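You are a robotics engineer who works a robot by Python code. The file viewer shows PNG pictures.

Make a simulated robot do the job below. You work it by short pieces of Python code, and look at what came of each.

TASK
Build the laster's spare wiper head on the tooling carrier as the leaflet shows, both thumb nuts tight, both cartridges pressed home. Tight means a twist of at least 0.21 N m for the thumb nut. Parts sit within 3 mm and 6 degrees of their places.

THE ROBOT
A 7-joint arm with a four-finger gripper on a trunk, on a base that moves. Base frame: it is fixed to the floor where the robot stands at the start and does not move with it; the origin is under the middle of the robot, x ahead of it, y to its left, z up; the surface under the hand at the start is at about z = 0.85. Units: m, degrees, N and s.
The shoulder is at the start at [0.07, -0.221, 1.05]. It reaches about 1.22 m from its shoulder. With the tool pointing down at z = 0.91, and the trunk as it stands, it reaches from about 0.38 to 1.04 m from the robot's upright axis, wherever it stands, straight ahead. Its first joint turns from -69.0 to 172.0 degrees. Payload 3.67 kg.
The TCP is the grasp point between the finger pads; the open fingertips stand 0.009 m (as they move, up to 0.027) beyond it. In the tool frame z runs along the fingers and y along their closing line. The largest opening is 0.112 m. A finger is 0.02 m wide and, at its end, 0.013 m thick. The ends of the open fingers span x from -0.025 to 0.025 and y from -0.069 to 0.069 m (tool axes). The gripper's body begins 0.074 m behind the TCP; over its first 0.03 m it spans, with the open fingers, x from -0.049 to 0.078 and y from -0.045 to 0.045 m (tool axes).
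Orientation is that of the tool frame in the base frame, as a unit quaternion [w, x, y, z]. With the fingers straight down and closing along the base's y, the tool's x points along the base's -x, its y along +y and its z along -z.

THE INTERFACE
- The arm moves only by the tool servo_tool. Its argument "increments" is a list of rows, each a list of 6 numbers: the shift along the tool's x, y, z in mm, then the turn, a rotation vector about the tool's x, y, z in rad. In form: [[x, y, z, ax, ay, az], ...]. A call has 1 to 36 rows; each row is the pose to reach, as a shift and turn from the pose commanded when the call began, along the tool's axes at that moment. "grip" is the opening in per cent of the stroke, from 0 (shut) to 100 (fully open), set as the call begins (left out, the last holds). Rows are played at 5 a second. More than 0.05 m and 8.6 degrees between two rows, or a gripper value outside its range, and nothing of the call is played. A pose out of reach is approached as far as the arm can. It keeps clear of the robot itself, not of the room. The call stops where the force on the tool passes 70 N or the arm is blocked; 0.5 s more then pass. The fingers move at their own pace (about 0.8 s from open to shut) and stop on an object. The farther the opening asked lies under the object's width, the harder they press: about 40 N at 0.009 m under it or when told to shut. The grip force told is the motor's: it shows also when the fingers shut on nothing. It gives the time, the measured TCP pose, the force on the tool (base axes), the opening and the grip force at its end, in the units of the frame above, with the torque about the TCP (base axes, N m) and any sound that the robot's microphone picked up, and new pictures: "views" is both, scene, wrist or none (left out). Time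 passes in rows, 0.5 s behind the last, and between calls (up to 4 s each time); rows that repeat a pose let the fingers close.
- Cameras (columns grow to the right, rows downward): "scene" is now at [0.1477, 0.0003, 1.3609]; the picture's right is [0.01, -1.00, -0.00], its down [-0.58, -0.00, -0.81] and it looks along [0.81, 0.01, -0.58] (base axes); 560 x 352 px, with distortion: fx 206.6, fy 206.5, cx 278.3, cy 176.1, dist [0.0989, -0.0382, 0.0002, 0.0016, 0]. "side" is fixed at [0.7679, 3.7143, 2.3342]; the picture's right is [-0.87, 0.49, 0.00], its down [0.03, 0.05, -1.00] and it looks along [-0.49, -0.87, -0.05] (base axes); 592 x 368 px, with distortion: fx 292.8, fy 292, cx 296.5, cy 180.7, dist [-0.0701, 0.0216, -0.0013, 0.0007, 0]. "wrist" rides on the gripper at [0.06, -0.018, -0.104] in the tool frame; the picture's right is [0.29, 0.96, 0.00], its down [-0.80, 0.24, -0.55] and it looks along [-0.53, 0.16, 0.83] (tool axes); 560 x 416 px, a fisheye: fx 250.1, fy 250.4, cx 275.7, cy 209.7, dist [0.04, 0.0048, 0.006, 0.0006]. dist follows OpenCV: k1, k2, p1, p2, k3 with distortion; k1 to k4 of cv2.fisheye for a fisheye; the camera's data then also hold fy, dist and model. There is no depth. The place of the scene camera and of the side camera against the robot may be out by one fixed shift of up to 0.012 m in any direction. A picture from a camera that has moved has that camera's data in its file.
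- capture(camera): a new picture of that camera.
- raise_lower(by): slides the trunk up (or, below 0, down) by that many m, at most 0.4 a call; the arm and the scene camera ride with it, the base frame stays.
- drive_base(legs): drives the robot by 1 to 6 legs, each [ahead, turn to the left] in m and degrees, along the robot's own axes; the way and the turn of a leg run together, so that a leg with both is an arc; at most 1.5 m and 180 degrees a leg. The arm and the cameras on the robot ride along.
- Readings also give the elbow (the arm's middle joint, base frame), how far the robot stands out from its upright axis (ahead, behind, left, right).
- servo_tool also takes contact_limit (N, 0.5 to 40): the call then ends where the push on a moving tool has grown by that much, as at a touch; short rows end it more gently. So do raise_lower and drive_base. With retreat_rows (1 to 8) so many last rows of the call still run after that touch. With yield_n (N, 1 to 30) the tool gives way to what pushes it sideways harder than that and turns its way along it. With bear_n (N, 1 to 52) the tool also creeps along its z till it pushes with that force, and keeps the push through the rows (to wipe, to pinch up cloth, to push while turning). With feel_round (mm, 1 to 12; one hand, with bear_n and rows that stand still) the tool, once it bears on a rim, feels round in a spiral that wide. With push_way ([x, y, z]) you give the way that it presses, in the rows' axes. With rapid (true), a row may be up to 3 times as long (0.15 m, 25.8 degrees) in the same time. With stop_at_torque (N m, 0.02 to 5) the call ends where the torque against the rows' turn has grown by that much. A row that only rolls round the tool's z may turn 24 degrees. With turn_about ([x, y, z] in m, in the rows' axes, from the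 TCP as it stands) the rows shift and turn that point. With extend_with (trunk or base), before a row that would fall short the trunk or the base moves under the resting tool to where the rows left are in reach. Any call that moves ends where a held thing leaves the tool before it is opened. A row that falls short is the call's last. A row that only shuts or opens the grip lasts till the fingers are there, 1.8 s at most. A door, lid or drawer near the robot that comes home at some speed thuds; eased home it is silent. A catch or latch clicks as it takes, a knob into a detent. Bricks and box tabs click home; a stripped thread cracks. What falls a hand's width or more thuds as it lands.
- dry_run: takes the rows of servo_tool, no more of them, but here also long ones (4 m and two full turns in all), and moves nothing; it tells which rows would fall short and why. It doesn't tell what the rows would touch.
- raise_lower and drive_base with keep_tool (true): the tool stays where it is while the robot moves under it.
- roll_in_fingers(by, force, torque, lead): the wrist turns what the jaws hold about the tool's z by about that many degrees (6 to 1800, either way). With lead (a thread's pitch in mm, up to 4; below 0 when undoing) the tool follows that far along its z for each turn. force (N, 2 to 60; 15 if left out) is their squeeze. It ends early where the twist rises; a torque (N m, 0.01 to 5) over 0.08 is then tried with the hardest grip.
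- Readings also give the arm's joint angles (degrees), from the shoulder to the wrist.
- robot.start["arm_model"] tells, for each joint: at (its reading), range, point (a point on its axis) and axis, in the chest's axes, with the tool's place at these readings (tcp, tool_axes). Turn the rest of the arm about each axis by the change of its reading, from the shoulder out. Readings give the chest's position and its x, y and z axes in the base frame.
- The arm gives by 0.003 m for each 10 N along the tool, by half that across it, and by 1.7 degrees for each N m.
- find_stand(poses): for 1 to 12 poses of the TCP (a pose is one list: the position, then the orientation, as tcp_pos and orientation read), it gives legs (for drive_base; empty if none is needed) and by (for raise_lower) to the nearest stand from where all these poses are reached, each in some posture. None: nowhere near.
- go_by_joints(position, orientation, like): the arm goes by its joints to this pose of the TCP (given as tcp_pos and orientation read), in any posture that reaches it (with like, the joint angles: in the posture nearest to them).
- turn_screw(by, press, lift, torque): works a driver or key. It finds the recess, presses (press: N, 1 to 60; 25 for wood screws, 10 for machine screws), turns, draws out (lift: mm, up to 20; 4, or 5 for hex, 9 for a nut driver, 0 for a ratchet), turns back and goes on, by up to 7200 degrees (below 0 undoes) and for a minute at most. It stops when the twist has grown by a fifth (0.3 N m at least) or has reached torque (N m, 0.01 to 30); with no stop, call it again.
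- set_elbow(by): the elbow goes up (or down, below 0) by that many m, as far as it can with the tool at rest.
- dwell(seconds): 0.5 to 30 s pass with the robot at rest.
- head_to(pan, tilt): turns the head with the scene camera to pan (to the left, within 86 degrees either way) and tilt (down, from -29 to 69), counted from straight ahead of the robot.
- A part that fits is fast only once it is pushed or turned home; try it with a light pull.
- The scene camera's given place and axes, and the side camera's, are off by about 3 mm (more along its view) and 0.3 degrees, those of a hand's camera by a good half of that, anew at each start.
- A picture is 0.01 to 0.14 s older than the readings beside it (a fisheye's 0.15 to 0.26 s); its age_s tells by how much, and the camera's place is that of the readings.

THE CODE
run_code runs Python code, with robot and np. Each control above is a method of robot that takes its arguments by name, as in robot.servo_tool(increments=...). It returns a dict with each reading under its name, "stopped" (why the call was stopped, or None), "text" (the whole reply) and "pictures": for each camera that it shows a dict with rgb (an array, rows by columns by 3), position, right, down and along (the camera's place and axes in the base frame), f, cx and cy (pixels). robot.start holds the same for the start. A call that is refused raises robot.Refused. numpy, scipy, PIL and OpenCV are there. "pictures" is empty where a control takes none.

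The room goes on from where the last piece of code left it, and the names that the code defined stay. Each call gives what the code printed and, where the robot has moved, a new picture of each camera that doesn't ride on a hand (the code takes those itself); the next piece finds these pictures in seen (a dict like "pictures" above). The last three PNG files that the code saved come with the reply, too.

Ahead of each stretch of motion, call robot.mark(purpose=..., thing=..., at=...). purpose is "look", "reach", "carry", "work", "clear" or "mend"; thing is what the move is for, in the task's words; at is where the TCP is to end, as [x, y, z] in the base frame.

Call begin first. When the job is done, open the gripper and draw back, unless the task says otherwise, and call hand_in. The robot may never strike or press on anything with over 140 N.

Request:
begin()

```text
The code runs in /workdir/runs/start0.
time: 0.0
tcp_pos: [0.6807, -0.2453, 1.1787]
orientation: [0.0, 0.0, 1.0, -0.001]
ft_force: [-0.7, -0.8, -0.6]
torque: [0.01, 0.03, 0.0]
grip_width: 0.1122
grip_force: 0.0
joint angles: [167.0, 0.8, -1.9, 99.4, -0.4, -67.6, -1.8]
elbow: [0.2209, -0.2307, 1.5474]
trunk travel left (down, up): [-0.498, 0.342]
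robot x, y, heading: [-0.0009, -0.0009, -0.1]
stands out: [0.73, 0.28, 0.3, 0.323]
chest position: [-0.0008, 0.0, 1.0496]
chest axes: [[1.0, 0.0, -0.0001], [0.0, 1.0, 0.0003], [0.0001, -0.0003, 1.0]]
head pan, tilt: [0.4, 35.6]
at 0 s; pictures: scene, side
```

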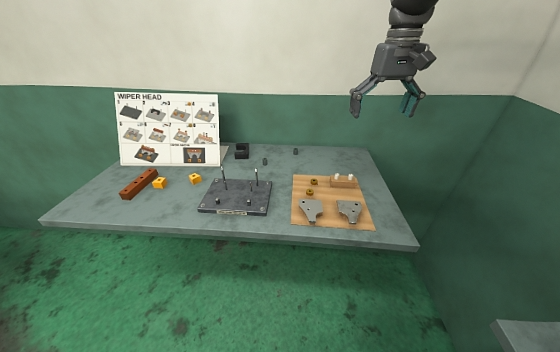

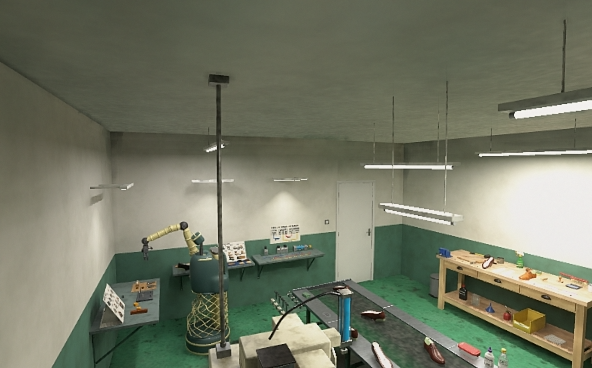

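```python
from PIL import Image
import cv2
print(robot.start.keys())
print(robot.start['arm_model'])
s=robot.capture(camera='scene')
p=s['pictures']['scene']
print({k:v for k,v in p.items() if k!='rgb'})
def up(p,box,k,name):
    im=Image.fromarray(p['rgb'] if isinstance(p,dict) else p)
    if box: im=im.crop(box)
    im=im.resize((im.width*k,im.height*k),Image.LANCZOS); im.save(name)
up(p,(105,85,235,175),9,'a.png')
up(p,(100,130,400,240),5,'b.png')
w=robot.capture(camera='wrist')['pictures']['wrist']
print({k:v for k,v in w.items() if k!='rgb'})
up(w,None,2,'c.png')
```

```text
dict_keys(['stopped', 'text', 'time', 'tcp_pos', 'orientation', 'ft_force', 'torque', 'grip_width', 'grip_force', 'joint angles', 'elbow', 'trunk travel left (down, up)', 'robot x, y, heading', 'stands out', 'chest position', 'chest axes', 'head pan, tilt', 'pictures', 'arm_model'])
{'at': [167.01, 0.79, -1.86, 99.37, -0.39, -67.6, -1.83], 'range': [[-66.0, 170.0], [-23.0, 147.0], [-147.0, 147.0], [2.0, 144.0], [-164.0, 164.0], [-115.0, 115.0], [-172.0, 172.0]], 'point': [[0.0699, -0.1359, 0.0001], [0.0699, -0.2212, 0.0002], [0.1049, -0.2233, 0.1522], [0.2223, -0.2294, 0.4986], [0.3781, -0.2346, 0.4739], [0.6798, -0.2444, 0.3497], [0.6799, -0.2444, 0.2947]], 'axis': [[0.0, -1.0, 0.0003], [0.9744, -0.0001, -0.2247], [0.2247, -0.0135, 0.9743], [0.0346, 0.9994, 0.0058], [0.9243, -0.0298, -0.3806], [-0.0321, -0.9995, 0.0005], [0.0005, -0.0005, -1.0]], 'slides': [False, False, False, False, False, False, False], 'tcp': [0.6799, -0.2445, 0.1282], 'tool_axes': [[-1.0, 0.0001, -0.0005], [0.0001, 1.0, -0.0005], [0.0005, -0.0005, -1.0]]}
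{'position': array([1.4770e-01, 3.0000e-04, 1.3609e+00]), 'right': array([ 7.6e-03, -1.0e+00, -3.0e-04]), 'down': array([-0.5818, -0.0042, -0.8133]), 'along': array([ 0.8133,  0.0064, -0.5818]), 'f': 206.6, 'cx': 278.3, 'cy': 176.1, 'fy': 206.5, 'dist': array([ 0.0989, -0.0382,  0.0002,  0.0016,  0.    ]), 'model': 'radial', 'age_s': 0.108}
{'position': array([ 0.6199, -0.2655,  1.2815]), 'right': array([-2.885e-01,  9.575e-01, -5.000e-04]), 'down': array([0.7962, 0.2401, 0.5554]), 'along': array([ 0.5319,  0.1598, -0.8316]), 'f': 250.1, 'cx': 275.7, 'cy': 209.7, 'fy': 250.4, 'dist': array([0.04  , 0.0048, 0.006 , 0.0006]), 'model': 'fisheye', 'age_s': 0.209}
at 0 s; pictures: a.png, b.png, c.png
```

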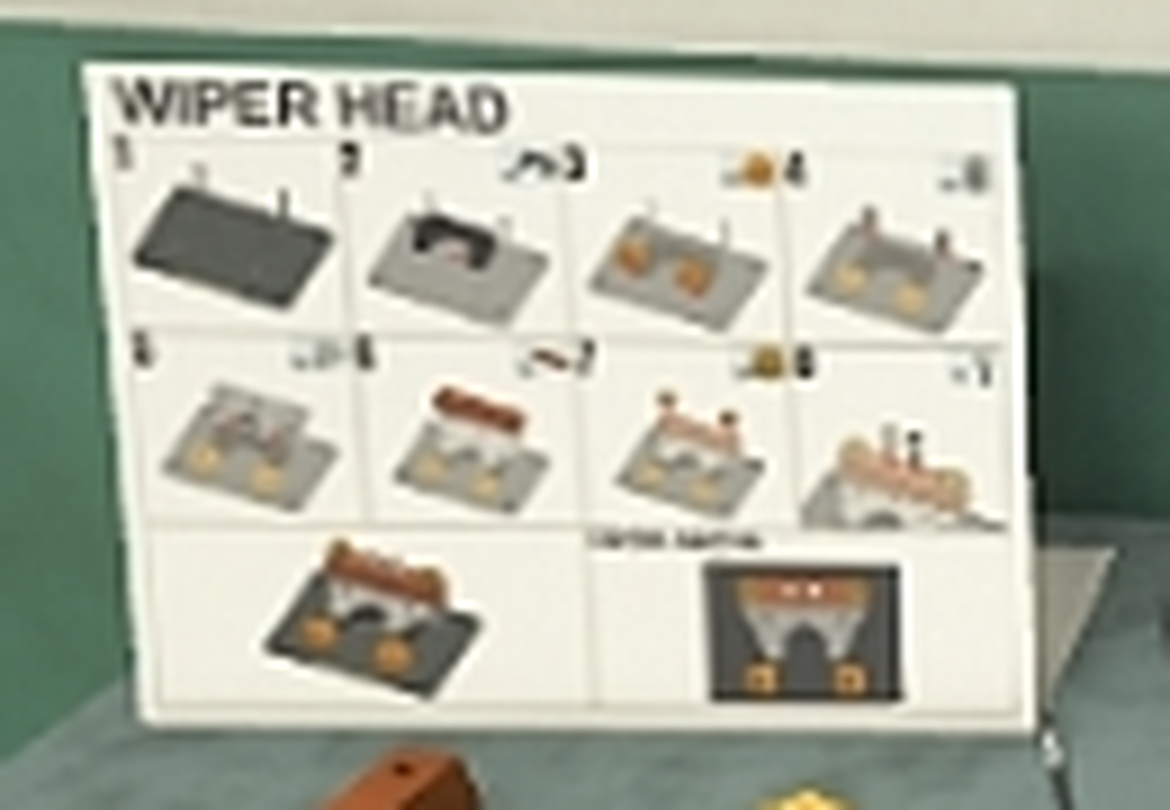

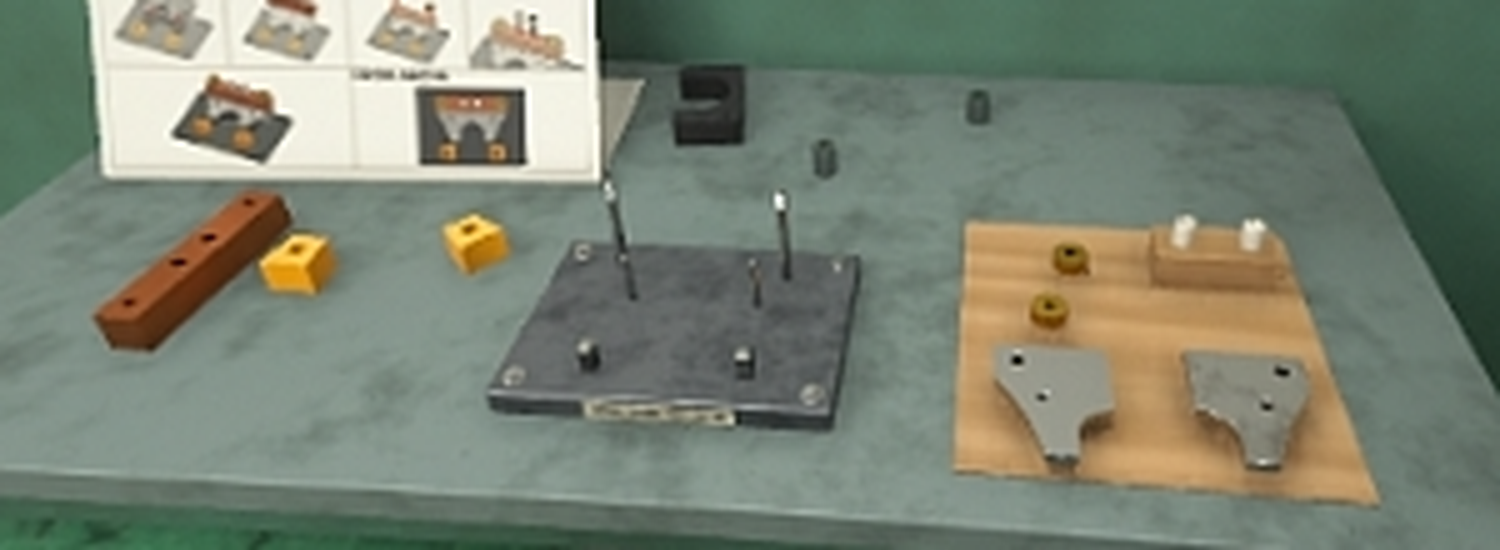

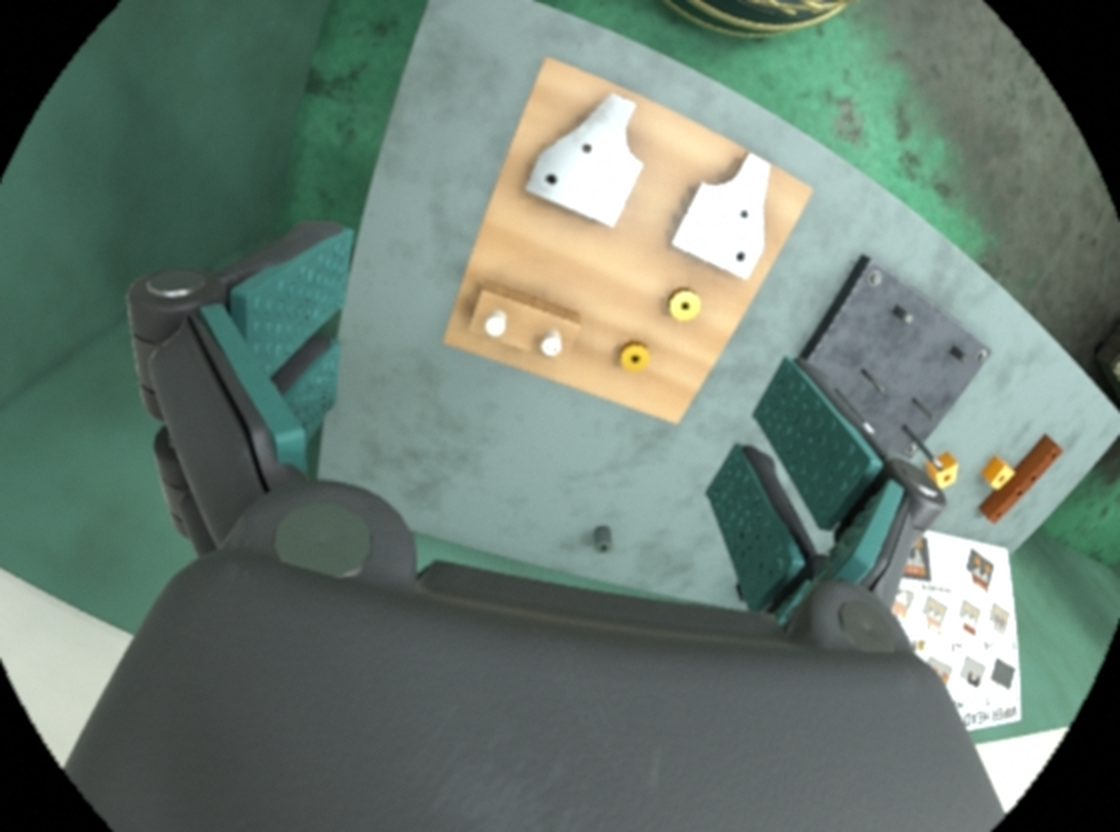

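```python
from scipy.spatial.transform import Rotation as Rot, Slerp
from scipy.optimize import least_squares
np.set_printoptions(precision=4,suppress=True)
def camR(p):
    R=np.array([p['right'],p['down'],p['along']],float)
    u,s_,vt=np.linalg.svd(R); return u@vt
def K(p): return np.array([[p['f'],0,p['cx']],[0,p['fy'],p['cy']],[0,0,1.]])
def proj(p,X):
    X=np.asarray(X,float); sh=X.shape[:-1]
    c=(X.reshape(-1,3)-p['position'])@camR(p).T
    d=p['dist']
    if p['model']=='fisheye':
        r=np.hypot(c[:,0],c[:,1])+1e-12; th=np.arctan2(r,c[:,2])
        td=th*(1+d[0]*th**2+d[1]*th**4+d[2]*th**6+d[3]*th**8)
        x=td*c[:,0]/r; y=td*c[:,1]/r
    else:
        a=c[:,0]/c[:,2]; b=c[:,1]/c[:,2]; r2=a*a+b*b
        k=1+d[0]*r2+d[1]*r2**2+d[4]*r2**3
        x=a*k+2*d[2]*a*b+d[3]*(r2+2*a*a); y=b*k+d[2]*(r2+2*b*b)+2*d[3]*a*b
    return np.stack([p['f']*x+p['cx'],p['fy']*y+p['cy']],-1).reshape(*sh,2)
def ray(p,uv):
    uv=np.asarray(uv,float)
    if p['model']=='fisheye':
        d=p['dist']; x=(uv[0]-p['cx'])/p['f']; y=(uv[1]-p['cy'])/p['fy']; td=np.hypot(x,y)+1e-12; th=td
        for i in range(30):
            th-= (th*(1+d[0]*th**2+d[1]*th**4+d[2]*th**6+d[3]*th**8)-td)/(1+3*d[0]*th**2+5*d[1]*th**4+7*d[2]*th**6+9*d[3]*th**8)
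        c=np.array([np.sin(th)*x/td,np.sin(th)*y/td,np.cos(th)])
    else:
        q=cv2.undistortPointsIter(uv.reshape(1,1,2),K(p),np.asarray(p['dist'],float),None,None,(3,100,1e-10))[0,0]
        c=np.array([q[0],q[1],1.]); c/=np.linalg.norm(c)
    return camR(p).T@c
def onz(p,uv,z):
    r=ray(p,uv); return p['position']+r*(z-p['position'][2])/r[2]
def tri(obs):
    A=np.zeros((3,3));b=np.zeros(3)
    for p,uv in obs:
        r=ray(p,uv);M=np.eye(3)-np.outer(r,r);A+=M;b+=M@p['position']
    X=np.linalg.solve(A,b)
    return X,[np.round(proj(p,X)-uv,2) for p,uv in obs]
def ortho(p,x0,x1,y0,y1,z,res,name=None,grid=None):
    # up = +x, left = +y
    xs=np.arange(x1,x0,-res); ys=np.arange(y1,y0,-res)
    X,Y=np.meshgrid(xs,ys,indexing='ij')
    uv=proj(p,np.stack([X,Y,np.full_like(X,z)],-1)).astype(np.float32)
    im=cv2.remap(p['rgb'],uv[...,0],uv[...,1],cv2.INTER_CUBIC)
    if grid:
        ov=im.copy()
        for gx in np.arange(np.ceil(x0/grid)*grid,x1,grid):
            r=int(round((x1-gx)/res)); cv2.line(ov,(0,r),(im.shape[1],r),(255,0,0),1)
        for gy in np.arange(np.ceil(y0/grid)*grid,y1,grid):
            c=int(round((y1-gy)/res)); cv2.line(ov,(c,0),(c,im.shape[0]),(255,0,0),1)
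        im=cv2.addWeighted(im,0.7,ov,0.3,0)
        for gx in np.arange(np.ceil(x0/grid)*grid,x1,grid):
            r=int(round((x1-gx)/res)); cv2.putText(im,'%.3f'%gx,(2,r-2),0,0.4,(255,255,0),1)
        for gy in np.arange(np.ceil(y0/grid)*grid,y1,grid):
            c=int(round((y1-gy)/res)); cv2.putText(im,'%.3f'%gy,(c+2,12),0,0.4,(255,255,0),1)
    if name: Image.fromarray(im).save(name)
    return im
S0=p; W0=w
def sb(x,y): return ((x+.5)/5-.5+100,(y+.5)/5-.5+130)
def wc(x,y): return ((x+.5)/2-.5,(y+.5)/2-.5)
for n,a,b in [('mat FL',(966,222),(678,423)),('mat NL',(953,470),(813,188)),('mat NR',(1379,503),(547,57)),('nut1',(1070,252),(635,358)),('nut2',(1049,304),(685,306)),('wiperL hole',(1017,359),(740,256)),('wiperR hole',(1283,371),(551,179)),('carrier NR screw',(812,393),(875,277)),('carrier NL screw',(514,375),(982,354)),('sleeve',(978,105),(603,539))]:
    print(n,*tri([(S0,sb(*a)),(W0,wc(*b))]))
ortho(S0,0.45,1.2,-0.5,0.7,0.85,0.001,'a.png',0.1)
ortho(W0,0.45,1.2,-0.5,0.7,0.85,0.001,'b.png',0.1)
```

```text
mat FL [ 0.8563 -0.0568  0.8626] [array([0.45, 0.51]), array([0.71, 1.17])]
mat NL [ 0.5926 -0.0346  0.8578] [array([0.32, 0.27]), array([0.43, 0.6 ])]
mat NR [ 0.5717 -0.2851  0.8605] [array([-0.51, -0.16]), array([-0.62, -0.62])]
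nut1 [ 0.7928 -0.1335  0.8795] [array([0.51, 0.43]), array([0.81, 1.16])]
nut2 [ 0.7318 -0.1098  0.8781] [array([0.4 , 0.33]), array([0.61, 0.86])]
wiperL hole [ 0.6735 -0.0814  0.8773] [array([0.44, 0.36]), array([0.65, 0.91])]
wiperR hole [ 0.6632 -0.2537  0.8805] [array([-0.16, -0.06]), array([-0.22, -0.24])]
carrier NR screw [0.6395 0.0566 0.877 ] [array([0.4 , 0.45]), array([0.58, 0.89])]
carrier NL screw [0.6554 0.2552 0.8764] [array([0.57, 0.82]), array([0.75, 1.24])]
sleeve [ 1.028  -0.0769  0.8777] [array([0.58, 0.83]), array([0.91, 1.81])]
at 0 s; pictures: a.png, b.png
```

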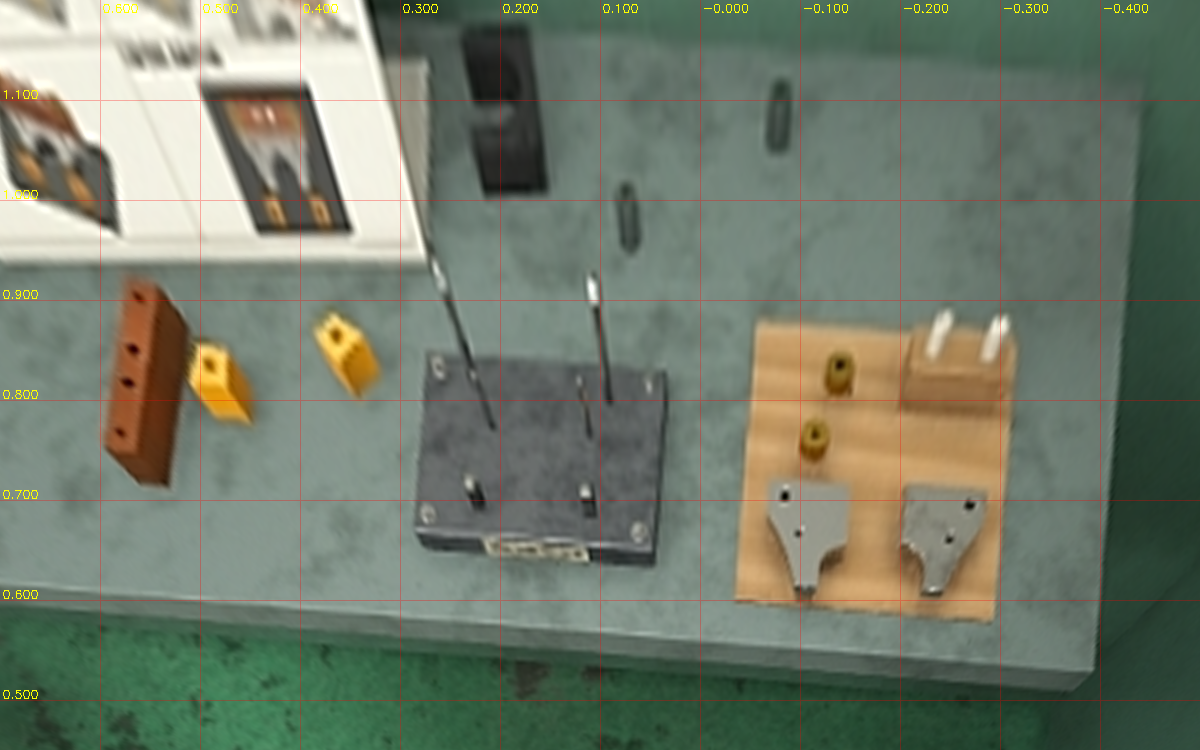

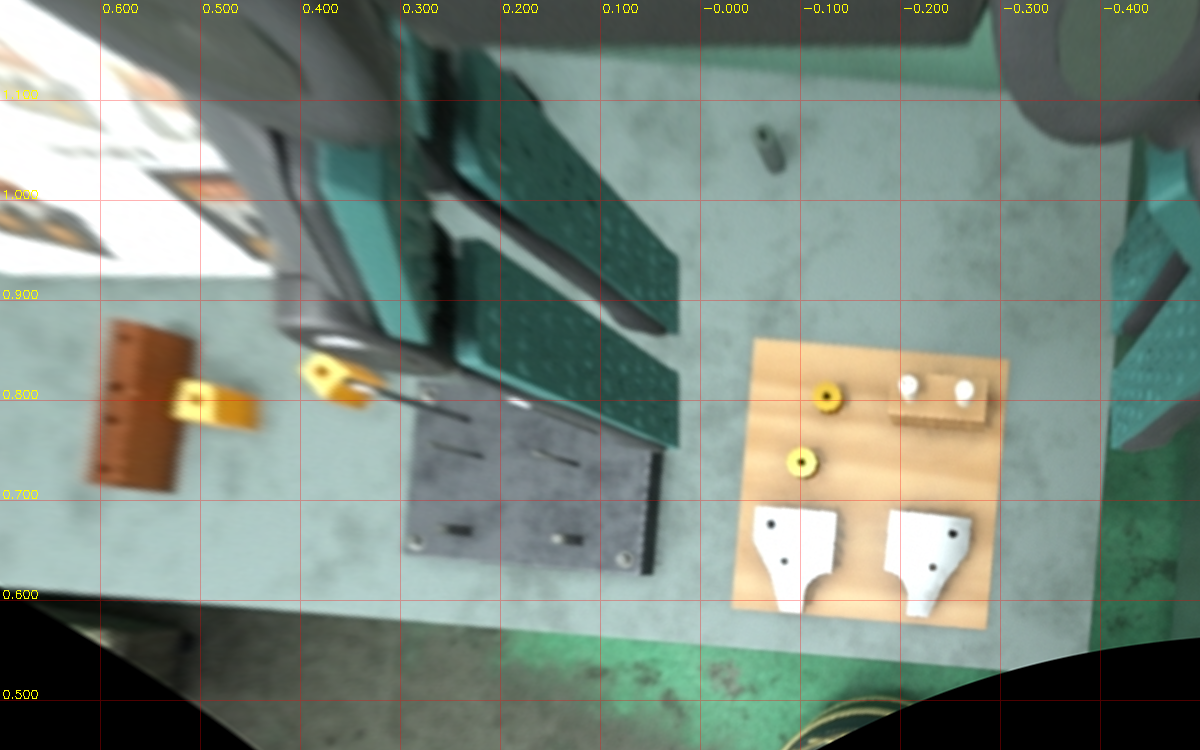

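```python
AM=robot.start['arm_model']
def fk(q):
    R=np.eye(3);t=np.zeros(3);pts=[]
    for i in range(7):
        a=np.array(AM['axis'][i]);a=a/np.linalg.norm(a);pt=np.array(AM['point'][i])
        pts.append(R@pt+t)
        Ri=Rot.from_rotvec(a*np.radians(q[i]-AM['at'][i])).as_matrix()
        t=R@(pt-Ri@pt)+t;R=R@Ri
    return R@np.array(AM['tcp'])+t,R@np.array(AM['tool_axes']).T,pts
R0=np.diag([-1.,1,-1])
def Rz(d): return Rot.from_euler('z',d,degrees=True).as_matrix()
def Rx(d): return Rot.from_euler('x',d,degrees=True).as_matrix()
def Ry(d): return Rot.from_euler('y',d,degrees=True).as_matrix()
def down(yaw): return Rz(yaw)@R0
def q2R(q): return Rot.from_quat([q[1],q[2],q[3],q[0]]).as_matrix()
def R2q(R):
    q=Rot.from_matrix(R).as_quat(); return [q[3],q[0],q[1],q[2]]
lo,hi=np.array(AM['range']).T
def ik(P,R,base=(0,0,0),cz=1.05,q0=None):
    Rb=Rz(base[2]);Pl=Rb.T@(np.array(P)-[base[0],base[1],cz]);Rl=Rb.T@R
    q0=np.array(AM['at'] if q0 is None else q0)
    def f(q):
        a,b,_=fk(q)
        return np.r_[(a-Pl)*1000,Rot.from_matrix(b@Rl.T).as_rotvec()*300,(q-q0)*0.003]
    r=least_squares(f,np.clip(q0,lo+1,hi-1),bounds=(lo,hi))
    return r.x,np.linalg.norm(r.fun[:6])
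T={'band':([1.05,0.18,0.88],-90),'bandhi':([1.05,0.18,1.0],-90),'bar':([0.78,0.53,0.88],0),'barhi':([0.78,0.53,1.02],0),'wipR':([0.64,-0.23,0.88],0),'wipRhi':([0.64,-0.23,1.0],0),'wipL':([0.65,-0.1,0.88],0),'car':([0.76,0.15,0.95],-90),'car2':([0.76,0.15,0.95],90),'blk':([0.66,0.11,0.9],0)}
for base in [(0,0,0),(0.14,0,0),(0.08,0.014,20)]:
    print(base)
    for n,(P,y) in T.items():
        q,e=ik(P,down(y),base);print('  ',n,np.round(q),round(e,1))
print(robot.find_stand(poses=[list(P)+R2q(down(y)) for P,y in T.values()])['text'])
# leaflet
def la(x,y): return ((x+.5)/9-.5+105,(y+.5)/9-.5+85)
BL=onz(S0,la(141,722),0.86);BR=onz(S0,la(1036,733),0.86)
e=(BR-BL)/np.linalg.norm(BR-BL)
def top(B,uv):
    r=ray(S0,uv);t=((B-S0['position'])@e)/(r@e);return S0['position']+t*r
TL=top(BL,la(82,62));TR=top(BR,la(1016,87))
print(BL,BR,TL,TR)
print(tri([(S0,la(82,62)),(W0,wc(1021,719))]),tri([(S0,la(141,722)),(W0,wc(1008,549))]))
acc=np.mean([robot.capture(camera='scene')['pictures']['scene']['rgb'].astype(float) for i in range(6)],0)
g=(255*(acc/255)**0.6).astype(np.uint8)
up(g,(225,135,305,175),14,'a.png')
```

```text
(0, 0, 0)
   band [ 97. -22.  -2.   8.   5. -83. 112.] 46.3
   bandhi [104. -22.  -5.   8.  10. -89. 111.] 56.5
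   bar [ 94. -23.  90.  46. -87. -83.  69.] 72.0
   barhi [105. -23.  90.  44. -77. -87.  67.] 80.5
   wipR [151.   0.  -1. 119.   0. -32.  -1.] 0.0
   wipRhi [161.   0.  -1. 116.   0. -46.  -1.] 0.0
   wipL [151.  -9.   8. 116.   7. -34.   5.] 0.0
   car [144. -23.  17.  84.  10. -55. 112.] 0.0
   car2 [139. -11.  31.  84. -15. -56. -52.] 0.0
   blk [151. -23.  19. 103.  14. -43.  18.] 0.0
(0.14, 0, 0)
   band [121. -23.  11.  52.   2. -66. 115.] 0.0
   bandhi [126. -23.  10.  47.   5. -76. 113.] 0.0
   bar [ 95. -23.  90.  59. -85. -87.  83.] 35.5
   barhi [109. -23.  90.  56. -72. -89.  80.] 40.9
   wipR [161.   0.  -1. 137.   0. -23.  -1.] 0.0
   wipRhi [170. -23. -15. 133.  34. -48. -36.] 4.3
   wipL [160.  -9.  13. 134.  10. -25.   6.] 0.0
   car [158. -23.  25. 104.  13. -47. 113.] 0.0
   car2 [149.  -8.  37. 104. -17. -47. -42.] 0.0
   blk [163. -23.  29. 120.  19. -35.  19.] 0.0
(0.08, 0.014, 20)
   band [121. -13. -18.  60.  24. -64. 100.] 0.0
   bandhi [127. -12. -18.  57.  22. -73. 102.] 0.0
   bar [126. -23.  23.  61.  -7. -61.  55.] 0.0
   barhi [133. -23.  23.  56.  -2. -73.  52.] 0.0
   wipR [164.  10. -26. 138.  -5. -23.  -4.] 0.0
   wipRhi [170.  -6. -34. 134.  16. -42. -25.] 0.0
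   wipL [160.   2. -11. 137.   5. -24.   4.] 0.0
   car [154. -23.  -5. 109.  31. -49.  94.] 0.0
   car2 [150.   7.  19. 109. -21. -46. -41.] 0.0
   blk [158. -13.   7. 125.  18. -33.  16.] 0.0
legs: [[0.0, 45.0], [0.2121, 0.0], [0.0, -30.0]]
by: 0.0
[0.9274 0.6912 0.86  ] [0.9232 0.2669 0.86  ] [1.0761 0.6898 1.1243] [1.0731 0.2654 1.124 ]
(array([1.0751, 0.6893, 1.1198]), [array([0.49, 1.22]), array([0.46, 1.27])]) (array([0.9219, 0.6863, 0.8605]), [array([0.34, 0.59]), array([0.32, 0.67])])
at 0 s; pictures: scene, side, a.png
```

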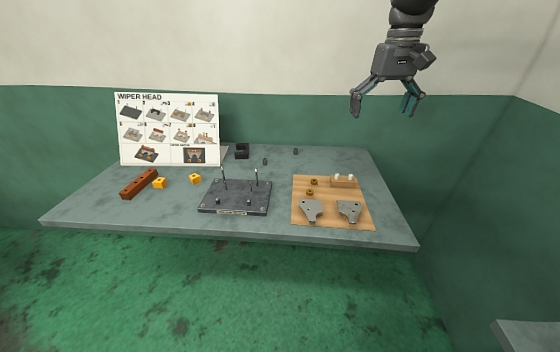

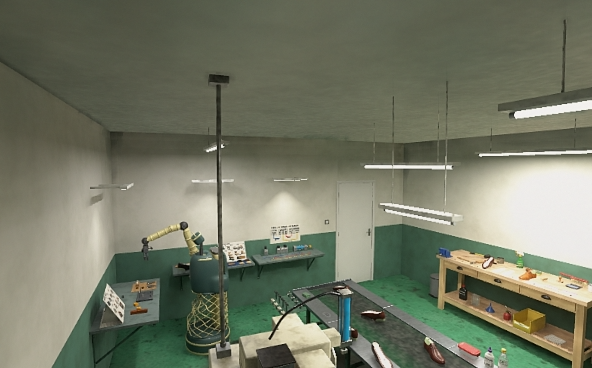

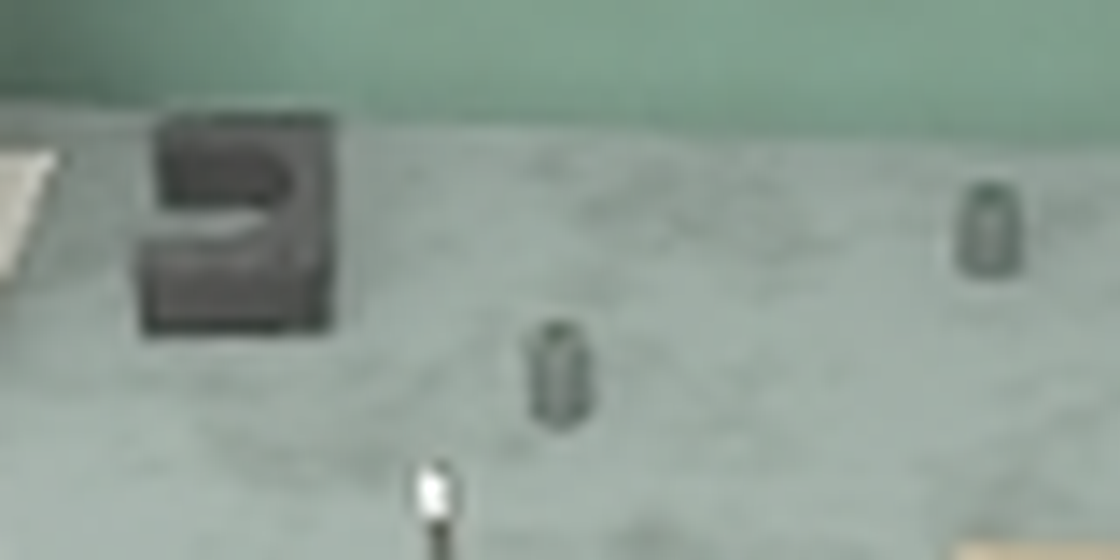

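```python
for n,(P,y) in T.items():
    q,e=ik(P,down(y),(0.068,0.015,25));print('  ',n,np.round(q),round(e,1))
robot.mark(purpose='reach',thing='U-shaped pad of the wiper head',at=[0.788,0.08,1.178])
r=robot.drive_base(legs=[[0.07,25]])
print(r['text'])
S1=robot.capture(camera='scene')['pictures']['scene']
c=robot.capture(camera='wrist');W1=c['pictures']['wrist'];print(c['text']);print(c.keys())
print({k:v for k,v in W1.items() if k!='rgb'})
up(W1,None,2,'a.png');up(S1,(170,60,480,290),4,'b.png')
```

```text
band [121.  -8. -21.  63.  25. -63.  99.] 0.0
   bandhi [127.  -8. -21.  59.  22. -72. 101.] 0.0
   bar [128. -23.  13.  65.   4. -60.  49.] 0.0
   barhi [135. -23.  11.  60.   8. -71.  47.] 0.0
   wipR [165.  12. -33. 138.  -6. -23.  -5.] 0.0
   wipRhi [170.  -4. -40. 135.  15. -41. -25.] 0.0
   wipL [161.   4. -17. 138.   4. -23.   4.] 0.0
   car [152. -23. -12. 111.  35. -50.  90.] 0.0
   car2 [152.  11.  14. 111. -23. -45. -41.] 0.0
   blk [158. -10.   1. 127.  17. -32.  16.] 0.0
time: 1.8
tcp_pos: [0.7877, 0.0778, 1.1776]
orientation: [0.0, -0.216, 0.976, 0.0]
ft_force: [-0.4, 0.0, -0.4]
torque: [0.0, 0.0, 0.0]
grip_width: 0.1122
grip_force: 0.1
joint angles: [167.1, 0.8, -1.9, 99.4, -0.4, -67.7, -1.8]
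elbow: [0.3672, -0.1012, 1.5508]
trunk travel left (down, up): [-0.498, 0.342]
robot x, y, heading: [0.0643, 0.0164, 24.5]
stands out: [0.729, 0.28, 0.3, 0.324]
chest position: [0.0671, 0.0147, 1.0491]
chest axes: [[0.9073, 0.4206, 0.0003], [-0.4206, 0.9073, 0.0006], [0.0, -0.0006, 1.0]]
head pan, tilt: [0.4, 35.6]
taken
dict_keys(['stopped', 'text', 'taken', 'pictures'])
{'position': array([0.7398, 0.0355, 1.2817]), 'right': array([-0.6645,  0.7473, -0.0001]), 'down': array([0.6225, 0.5537, 0.5531]), 'along': array([ 0.4134,  0.3675, -0.8331]), 'f': 250.1, 'cx': 275.7, 'cy': 209.7, 'fy': 250.4, 'dist': array([0.04  , 0.0048, 0.006 , 0.0006]), 'model': 'fisheye', 'age_s': 0.221}
at 2 s; pictures: scene, side, a.png, b.png
```

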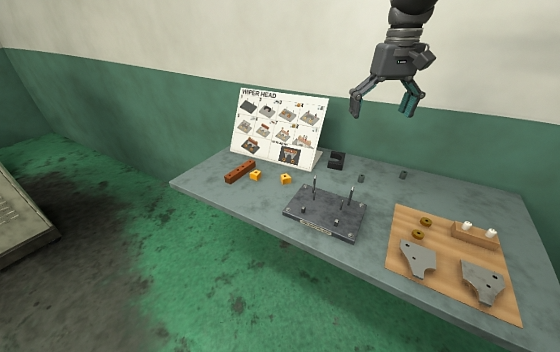

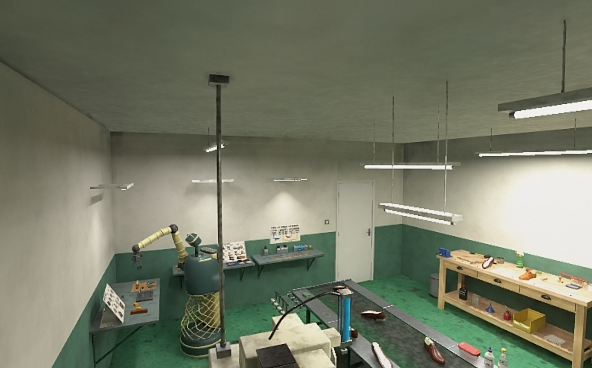

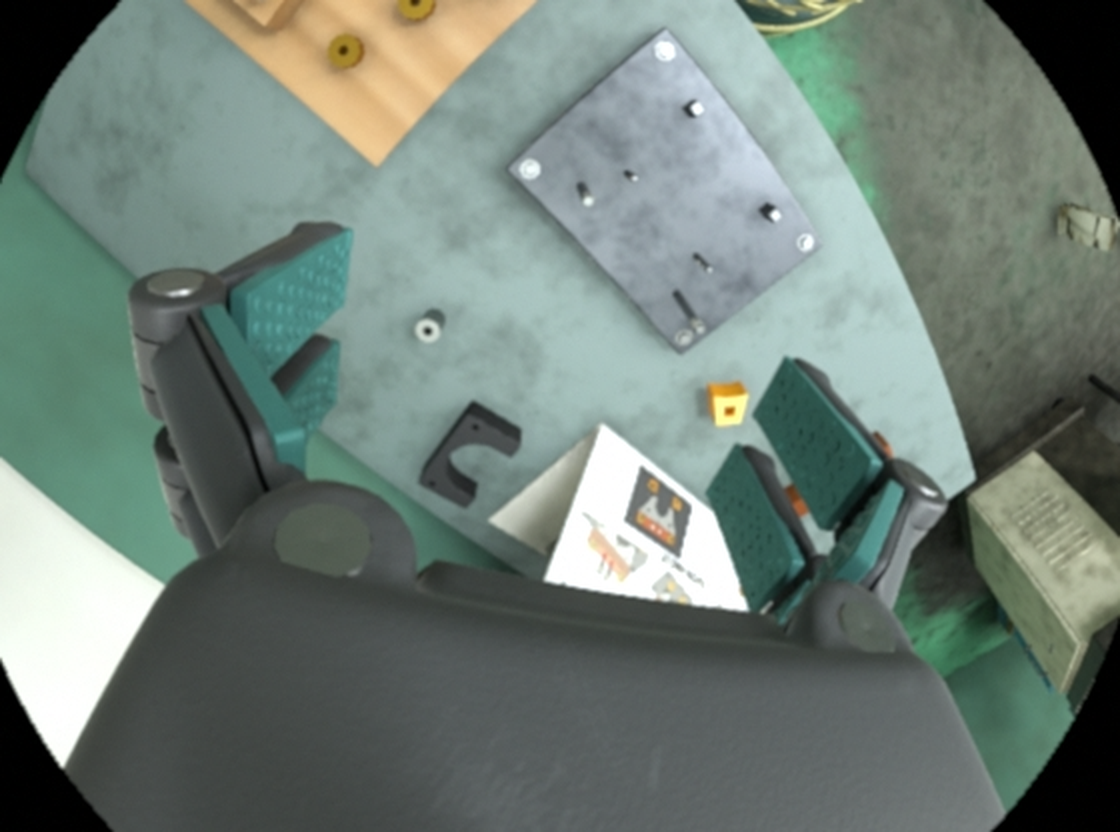

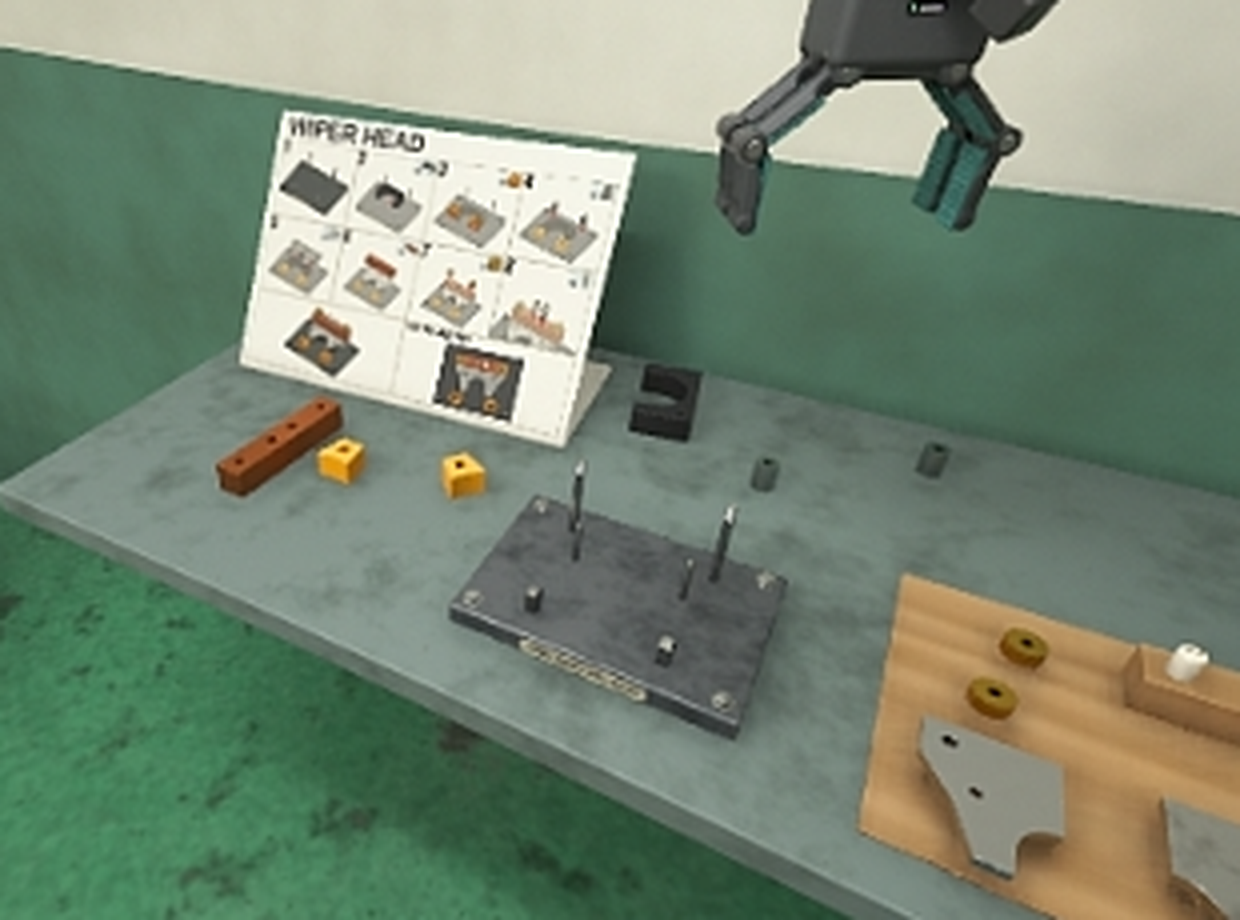

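```python
LOG=[]
CMD={'p':np.array(r['tcp_pos']),'R':down(24.95)}
print(r['orientation'],r['tcp_pos'])
RC=camR(W0)@R0   # rows: right, down, along in tool axes
print(RC, camR(W1)@down(24.95))
TC=np.array([0.0608,-0.0195,-0.1037])
def wcam(P,R,base=W0):
    d=dict(base);M=RC@R.T
    d.update(position=np.array(P)+R@TC,right=M[0],down=M[1],along=M[2]);return d
mask=np.zeros((416,560),np.uint8)
cv2.circle(mask,(276,210),298,1,-1)
for poly in [[(128,275),(220,268),(300,220),(355,225),(340,400),(305,480),(400,510),(420,565),(790,615),(740,600),(705,490),(740,440),(755,410),(790,355),(950,490),(900,640),(1010,832),(50,832),(70,750),(200,555),(155,500)]]:
    cv2.fillPoly(mask,[(np.array(poly)/2).astype(np.int32)],0)
LB=np.array([0.924,0.688,0.86]);LU=np.array([-0.002,-0.422,0]);LV=np.array([0.15,0,0.262])
Hl=cv2.getPerspectiveTransform(np.float32([(141,722),(1036,733),(1016,87),(82,62)]),np.float32([(0,0),(1,0),(1,1),(0,1)]))
keys={'2':((460,255),1),'3a':((635,255),3),'3b':((695,275),3),'3i':((755,170),2),'4':((900,255),1),'4i':((970,175),.5),'5':((255,430),2),'5i':((320,355),1),'6':((478,430),2),'6i':((545,358),1),'7':((695,430),1),'8':((900,460),1.5),'8i':((980,375),1),'fin':((375,615),2),'top':((803,630),2),'topa':((763,680),2),'topb':((850,680),2)}
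KP=[];KW=[]
for k,(uv,wt) in keys.items():
    a=cv2.perspectiveTransform(np.float32([[uv]]),Hl)[0,0]
    for du in(-.04,0,.04):
        for dv in(-.05,0,.05):
            KP.append(LB+LU*(a[0]+du)+LV*(a[1]+dv));KW.append(wt)
KP=np.array(KP);KW=np.array(KW);nL=np.cross(LU,LV);nL/=np.linalg.norm(nL);print(nL)
def score(P,R):
    c=wcam(P,R);uv=np.round(proj(c,KP)).astype(int)
    ok=(uv[:,0]>=0)&(uv[:,0]<560)&(uv[:,1]>=0)&(uv[:,1]<416)
    vis=np.zeros(len(KP));vis[ok]=mask[uv[ok,1],uv[ok,0]]
    d=c['position']-KP;D=np.linalg.norm(d,axis=1)
    return (KW*vis*np.sqrt(np.sqrt(np.clip(d@nL/D,0,1))/D)).sum(),vis
rng=np.random.default_rng(0);res=[]
for i in range(20000):
    P=rng.uniform([0.78,0.3,0.98],[0.98,0.52,1.2]);yaw=rng.uniform(-25,45);t=rng.uniform(10,65)
    if (P-LB)@nL<0.085: continue
    R=Rz(yaw)@Ry(-t)@R0
    res.append((score(P,R)[0],P,yaw,t))
res.sort(key=lambda a:-a[0])
for s_,P,yaw,t in res[:8]:
    R=Rz(yaw)@Ry(-t)@R0
    print(round(s_),P,round(yaw),round(t),np.round(score(P,R)[1].reshape(-1,9).mean(1),1),ik(P,R,(0.068,0.015,25)))
```

```text
[0.0, -0.216, 0.976, 0.0] [0.7877, 0.0778, 1.1776]
[[ 0.2885  0.9575  0.0005]
 [-0.7962  0.2401 -0.5554]
 [-0.5319  0.1598  0.8316]] [[ 0.2873  0.9578  0.0001]
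 [-0.798   0.2394 -0.5531]
 [-0.5298  0.1588  0.8331]]
[-0.8678  0.0041  0.4968]
460 [0.9457 0.4022 1.1071] -21 31 [0.6 1.  1.  1.  1.  1.  1.  1.  1.  1.  1.  1.  0.7 1.  1.  1.  1. ] (array([138.4423, -23.    ,  -2.9338,  62.1086,  -8.9581, -60.1055,
        65.9958]), np.float64(0.0002323914867021638))
457 [0.9425 0.4043 1.1238] -24 28 [0.8 1.  1.  1.  1.  1.  1.  1.  1.  1.  1.  1.  1.  1.  1.  1.  1. ] (array([138.0557, -23.    ,  -4.1845,  59.1182,  -5.8402, -64.4526,
        65.4562]), np.float64(0.00023252728652681912))
453 [0.9183 0.4222 1.0446] -25 47 [0.  1.  1.  1.  1.  0.4 1.  1.  1.  0.3 1.  1.  0.7 1.  1.  1.  1. ] (array([137.7136, -23.    ,   9.7296,  70.5235, -42.5969, -56.5046,
        96.111 ]), np.float64(0.00038816242040126876))
452 [0.921  0.4114 1.0614] -20 41 [0.  1.  1.  1.  1.  0.4 1.  1.  1.  0.6 1.  1.  0.7 1.  1.  1.  1. ] (array([140.5229, -23.    ,   6.1978,  72.1054, -30.9672, -51.4075,
        83.6172]), np.float64(0.00035413926922818093))
446 [0.9528 0.3715 1.1325] -19 25 [1.  0.9 1.  1.  1.  1.  1.  1.  1.  1.  1.  1.  1.  1.  1.  1.  1. ] (array([139.4298, -23.    ,  -9.8841,  61.8076,   4.4194, -63.1594,
        53.4323]), np.float64(0.00019207947798491714))
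445 [0.9446 0.3862 1.0949] -19 28 [0.2 0.8 1.  1.  1.  0.7 1.  1.  1.  0.9 1.  1.  1.  1.  1.  1.  1. ] (array([139.4453, -23.    ,  -4.9202,  65.5088,  -3.0405, -57.4706,
        59.2511]), np.float64(0.0002032783803989316))
445 [0.9397 0.4212 1.1164] -25 33 [0.6 1.  1.  1.  1.  1.  1.  1.  1.  1.  1.  1.  0.7 1.  1.  0.7 1. ] (array([137.3354, -23.    ,  -0.0373,  58.6857, -15.0404, -63.8234,
        72.9189]), np.float64(0.0002624246415640802))
444 [0.947  0.4037 1.091 ] -15 28 [0.  1.  1.  1.  1.  0.3 1.  1.  1.  0.9 1.  1.  0.3 1.  1.  1.  1. ] (array([138.6301, -23.    ,  -3.9129,  64.3081,  -3.848 , -56.1192,
        57.0087]), np.float64(0.00020480436010263708))
at 2 s; pictures: none, as the robot has not moved
```

```python
def rel(P,R):
    return list((CMD['R'].T@(np.array(P)-CMD['p']))*1000)+list(Rot.from_matrix(CMD['R'].T@R).as_rotvec())
def plan(wps,v=0.04,w=7.5,blend=0.04,acc=0.3):
    # wps: (P,R[,blend[,vmax on the leg that ends here]]); corners rounded, eased at both ends
    Ps=[CMD['p']]+[np.array(a[0],float) for a in wps];Rs=[CMD['R']]+[a[1] for a in wps]
    bl=[0]+[(a[2] if len(a)>2 and a[2] is not None else blend) for a in wps]
    vs=[(a[3] if len(a)>3 else v) for a in wps]
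    n=len(wps)
    def lerp(A,B,t): return (A[0]+(B[0]-A[0])*t, A[1]@Rot.from_rotvec(Rot.from_matrix(A[1].T@B[1]).as_rotvec()*t).as_matrix())
    N=list(zip(Ps,Rs));L=[np.linalg.norm(Ps[i+1]-Ps[i])+1e-9 for i in range(n)]
    D=[];V=[]
    for i in range(n):
        a=min(.5,bl[i]/L[i]) if i>0 else 0;b=1-min(.5,bl[i+1]/L[i]) if i<n-1 else 1
        for t in np.linspace(a,b,80): D.append(lerp(N[i],N[i+1],t));V.append(vs[i])
        if i<n-1:
            A=lerp(N[i],N[i+1],b);C=lerp(N[i+1],N[i+2],min(.5,bl[i+1]/L[i+1]))
            for t in np.linspace(0,1,30): D.append(lerp(lerp(A,N[i+1],t),lerp(N[i+1],C,t),t));V.append(vs[i]*(1-t)+vs[i+1]*t)
    dp=np.array([np.linalg.norm(D[i+1][0]-D[i][0]) for i in range(len(D)-1)])
    da=np.array([np.degrees(Rot.from_matrix(D[i][1].T@D[i+1][1]).magnitude()) for i in range(len(D)-1)])
    ds=np.maximum(dp/v,da/w)+1e-12
    lim=np.minimum(1,np.array(V)/v*np.r_[ds/(dp/v+1e-12),1]);sp=lim.copy();sp[0]=sp[-1]=0
    for i in range(len(ds)): sp[i+1]=min(sp[i+1],np.sqrt(sp[i]**2+2*acc*ds[i]))
    for i in range(len(ds)-1,-1,-1): sp[i]=min(sp[i],np.sqrt(sp[i+1]**2+2*acc*ds[i]))
    t=np.r_[0,np.cumsum(2*ds/(sp[1:]+sp[:-1]+1e-9))]
    m=max(1,int(np.ceil(t[-1])));out=[]
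    for tt in np.linspace(0,t[-1],m+1)[1:]:
        u=np.interp(tt,t,np.arange(len(t)));i=min(int(u),len(D)-2);out.append(lerp(D[i],D[i+1],u-i))
    return out
def play(poses,show=True,**kw):
    rows=[[float(x) for x in rel(*a)] for a in poses]
    r=robot.servo_tool(increments=rows,**kw)
    mp=np.array(r['tcp_pos']);mR=q2R(r['orientation'])
    if r['stopped'] is None: CMD['p'],CMD['R']=np.array(poses[-1][0],float),poses[-1][1]
    else:
        Q=np.array([CMD['p']]+[a[0] for a in poses]);best=(9,)
        for i in range(len(Q)-1):
            d=Q[i+1]-Q[i];t=np.clip((mp-Q[i])@d/(d@d+1e-15),0,1);x=Q[i]+t*d
            if np.linalg.norm(x-mp)<best[0]: best=(np.linalg.norm(x-mp),x,poses[i][1])
        CMD['p'],CMD['R']=best[1],best[2]
    LOG.append((CMD['p'].copy(),CMD['R'].copy(),r))
    if show: brief(r,len(rows))
    return r
def brief(r,n=None):
    mp=np.array(r['tcp_pos']);mR=q2R(r['orientation'])
    print('rows',n,'t',r['time'],'stopped:',r['stopped'],'| tcp',mp,'err mm',np.round((mp-CMD['p'])*1000,1),'deg',np.round(np.degrees(Rot.from_matrix(mR@CMD['R'].T).as_rotvec()),2))
    print('   F',r['ft_force'],'T',r['torque'],'grip',r['grip_width'],r['grip_force'],'q',r['joint angles'],'chest z',r['chest position'][2])
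    known=('time','tcp_pos','orientation','ft_force:','torque:','grip_','joint angles','elbow','trunk travel','robot x','stands out','chest','head pan')
    for l in r['text'].splitlines():
        if not l.startswith(known): print('   >>',l)
def go(wps,v=0.04,w=7.5,blend=0.04,**kw): return play(plan(wps,v,w,blend),**kw)
def dry(wps,**k):
    ps=plan(wps,**k);print(len(ps),robot.dry_run(increments=[[float(x) for x in rel(*a)] for a in ps])['text'])
PICS={}
def snap(name,n=3,cam='wrist'):
    ps=[robot.capture(camera=cam)['pictures'][cam] for i in range(n)]
    p=dict(ps[-1]);p['rgb']=np.round(np.mean([a['rgb'].astype(float) for a in ps],0)).astype(np.uint8)
    p['cmd']=(CMD['p'].copy(),CMD['R'].copy());p['read']=LOG[-1][2];PICS[name]=p
    if cam=='wrist':
        print(name,'cam in cmd tool',np.round(CMD['R'].T@(p['position']-CMD['p'])*1000,1),'rot',np.round(np.degrees(Rot.from_matrix((camR(p)@CMD['R']).T@RC).as_rotvec()),2),'pix sd',round(float(np.std(ps[0]['rgb'].astype(float)-ps[-1]['rgb'])),2))
    return p
P=[0.925,0.40,1.115];R=Rz(-20)@Ry(-32)@R0
dry([(P,R)])
robot.mark(purpose='look',thing='leaflet',at=P)
r=go([(P,R)])
W2=snap('W2')
def rect(p,k,u0=0,u1=1,v0=0,v1=1,name=None,gam=1):
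    U,V=np.meshgrid(np.linspace(u0,u1,int(422*k*(u1-u0))),np.linspace(v1,v0,int(302*k*(v1-v0))))
    uv=proj(p,LB+U[...,None]*LU+V[...,None]*LV).astype(np.float32)
    im=cv2.remap(p['rgb'],uv[...,0],uv[...,1],cv2.INTER_LANCZOS4)
    im=(255*(im/255.)**gam).astype(np.uint8)
    if name: Image.fromarray(im).save(name)
    return im
up(W2,None,2,'a.png');_=rect(W2,3.4,-.03,1.03,-.03,1.03,'b.png')
```

```text
13 every row is in reach
rows 13 t 7.0 stopped: None | tcp [0.925  0.3999 1.1159] err mm [ 0.  -0.1  0.9] deg [-0.13 -0.06 -0.05]
   F [-0.5, -0.4, 0.4] T [-0.02, 0.02, -0.02] grip 0.1122 0.0 q [136.8, -5.4, 29.5, 65.9, -50.4, -68.8, 86.3] chest z 1.0488
   >> joints allow a turn about the tool's z of: [90.0, -260.0]
W2 cam in cmd tool [  60.5  -17.7 -105.5] rot [0.26 0.04 0.06] pix sd 8.7
at 7 s; pictures: scene, side, a.png, b.png
```

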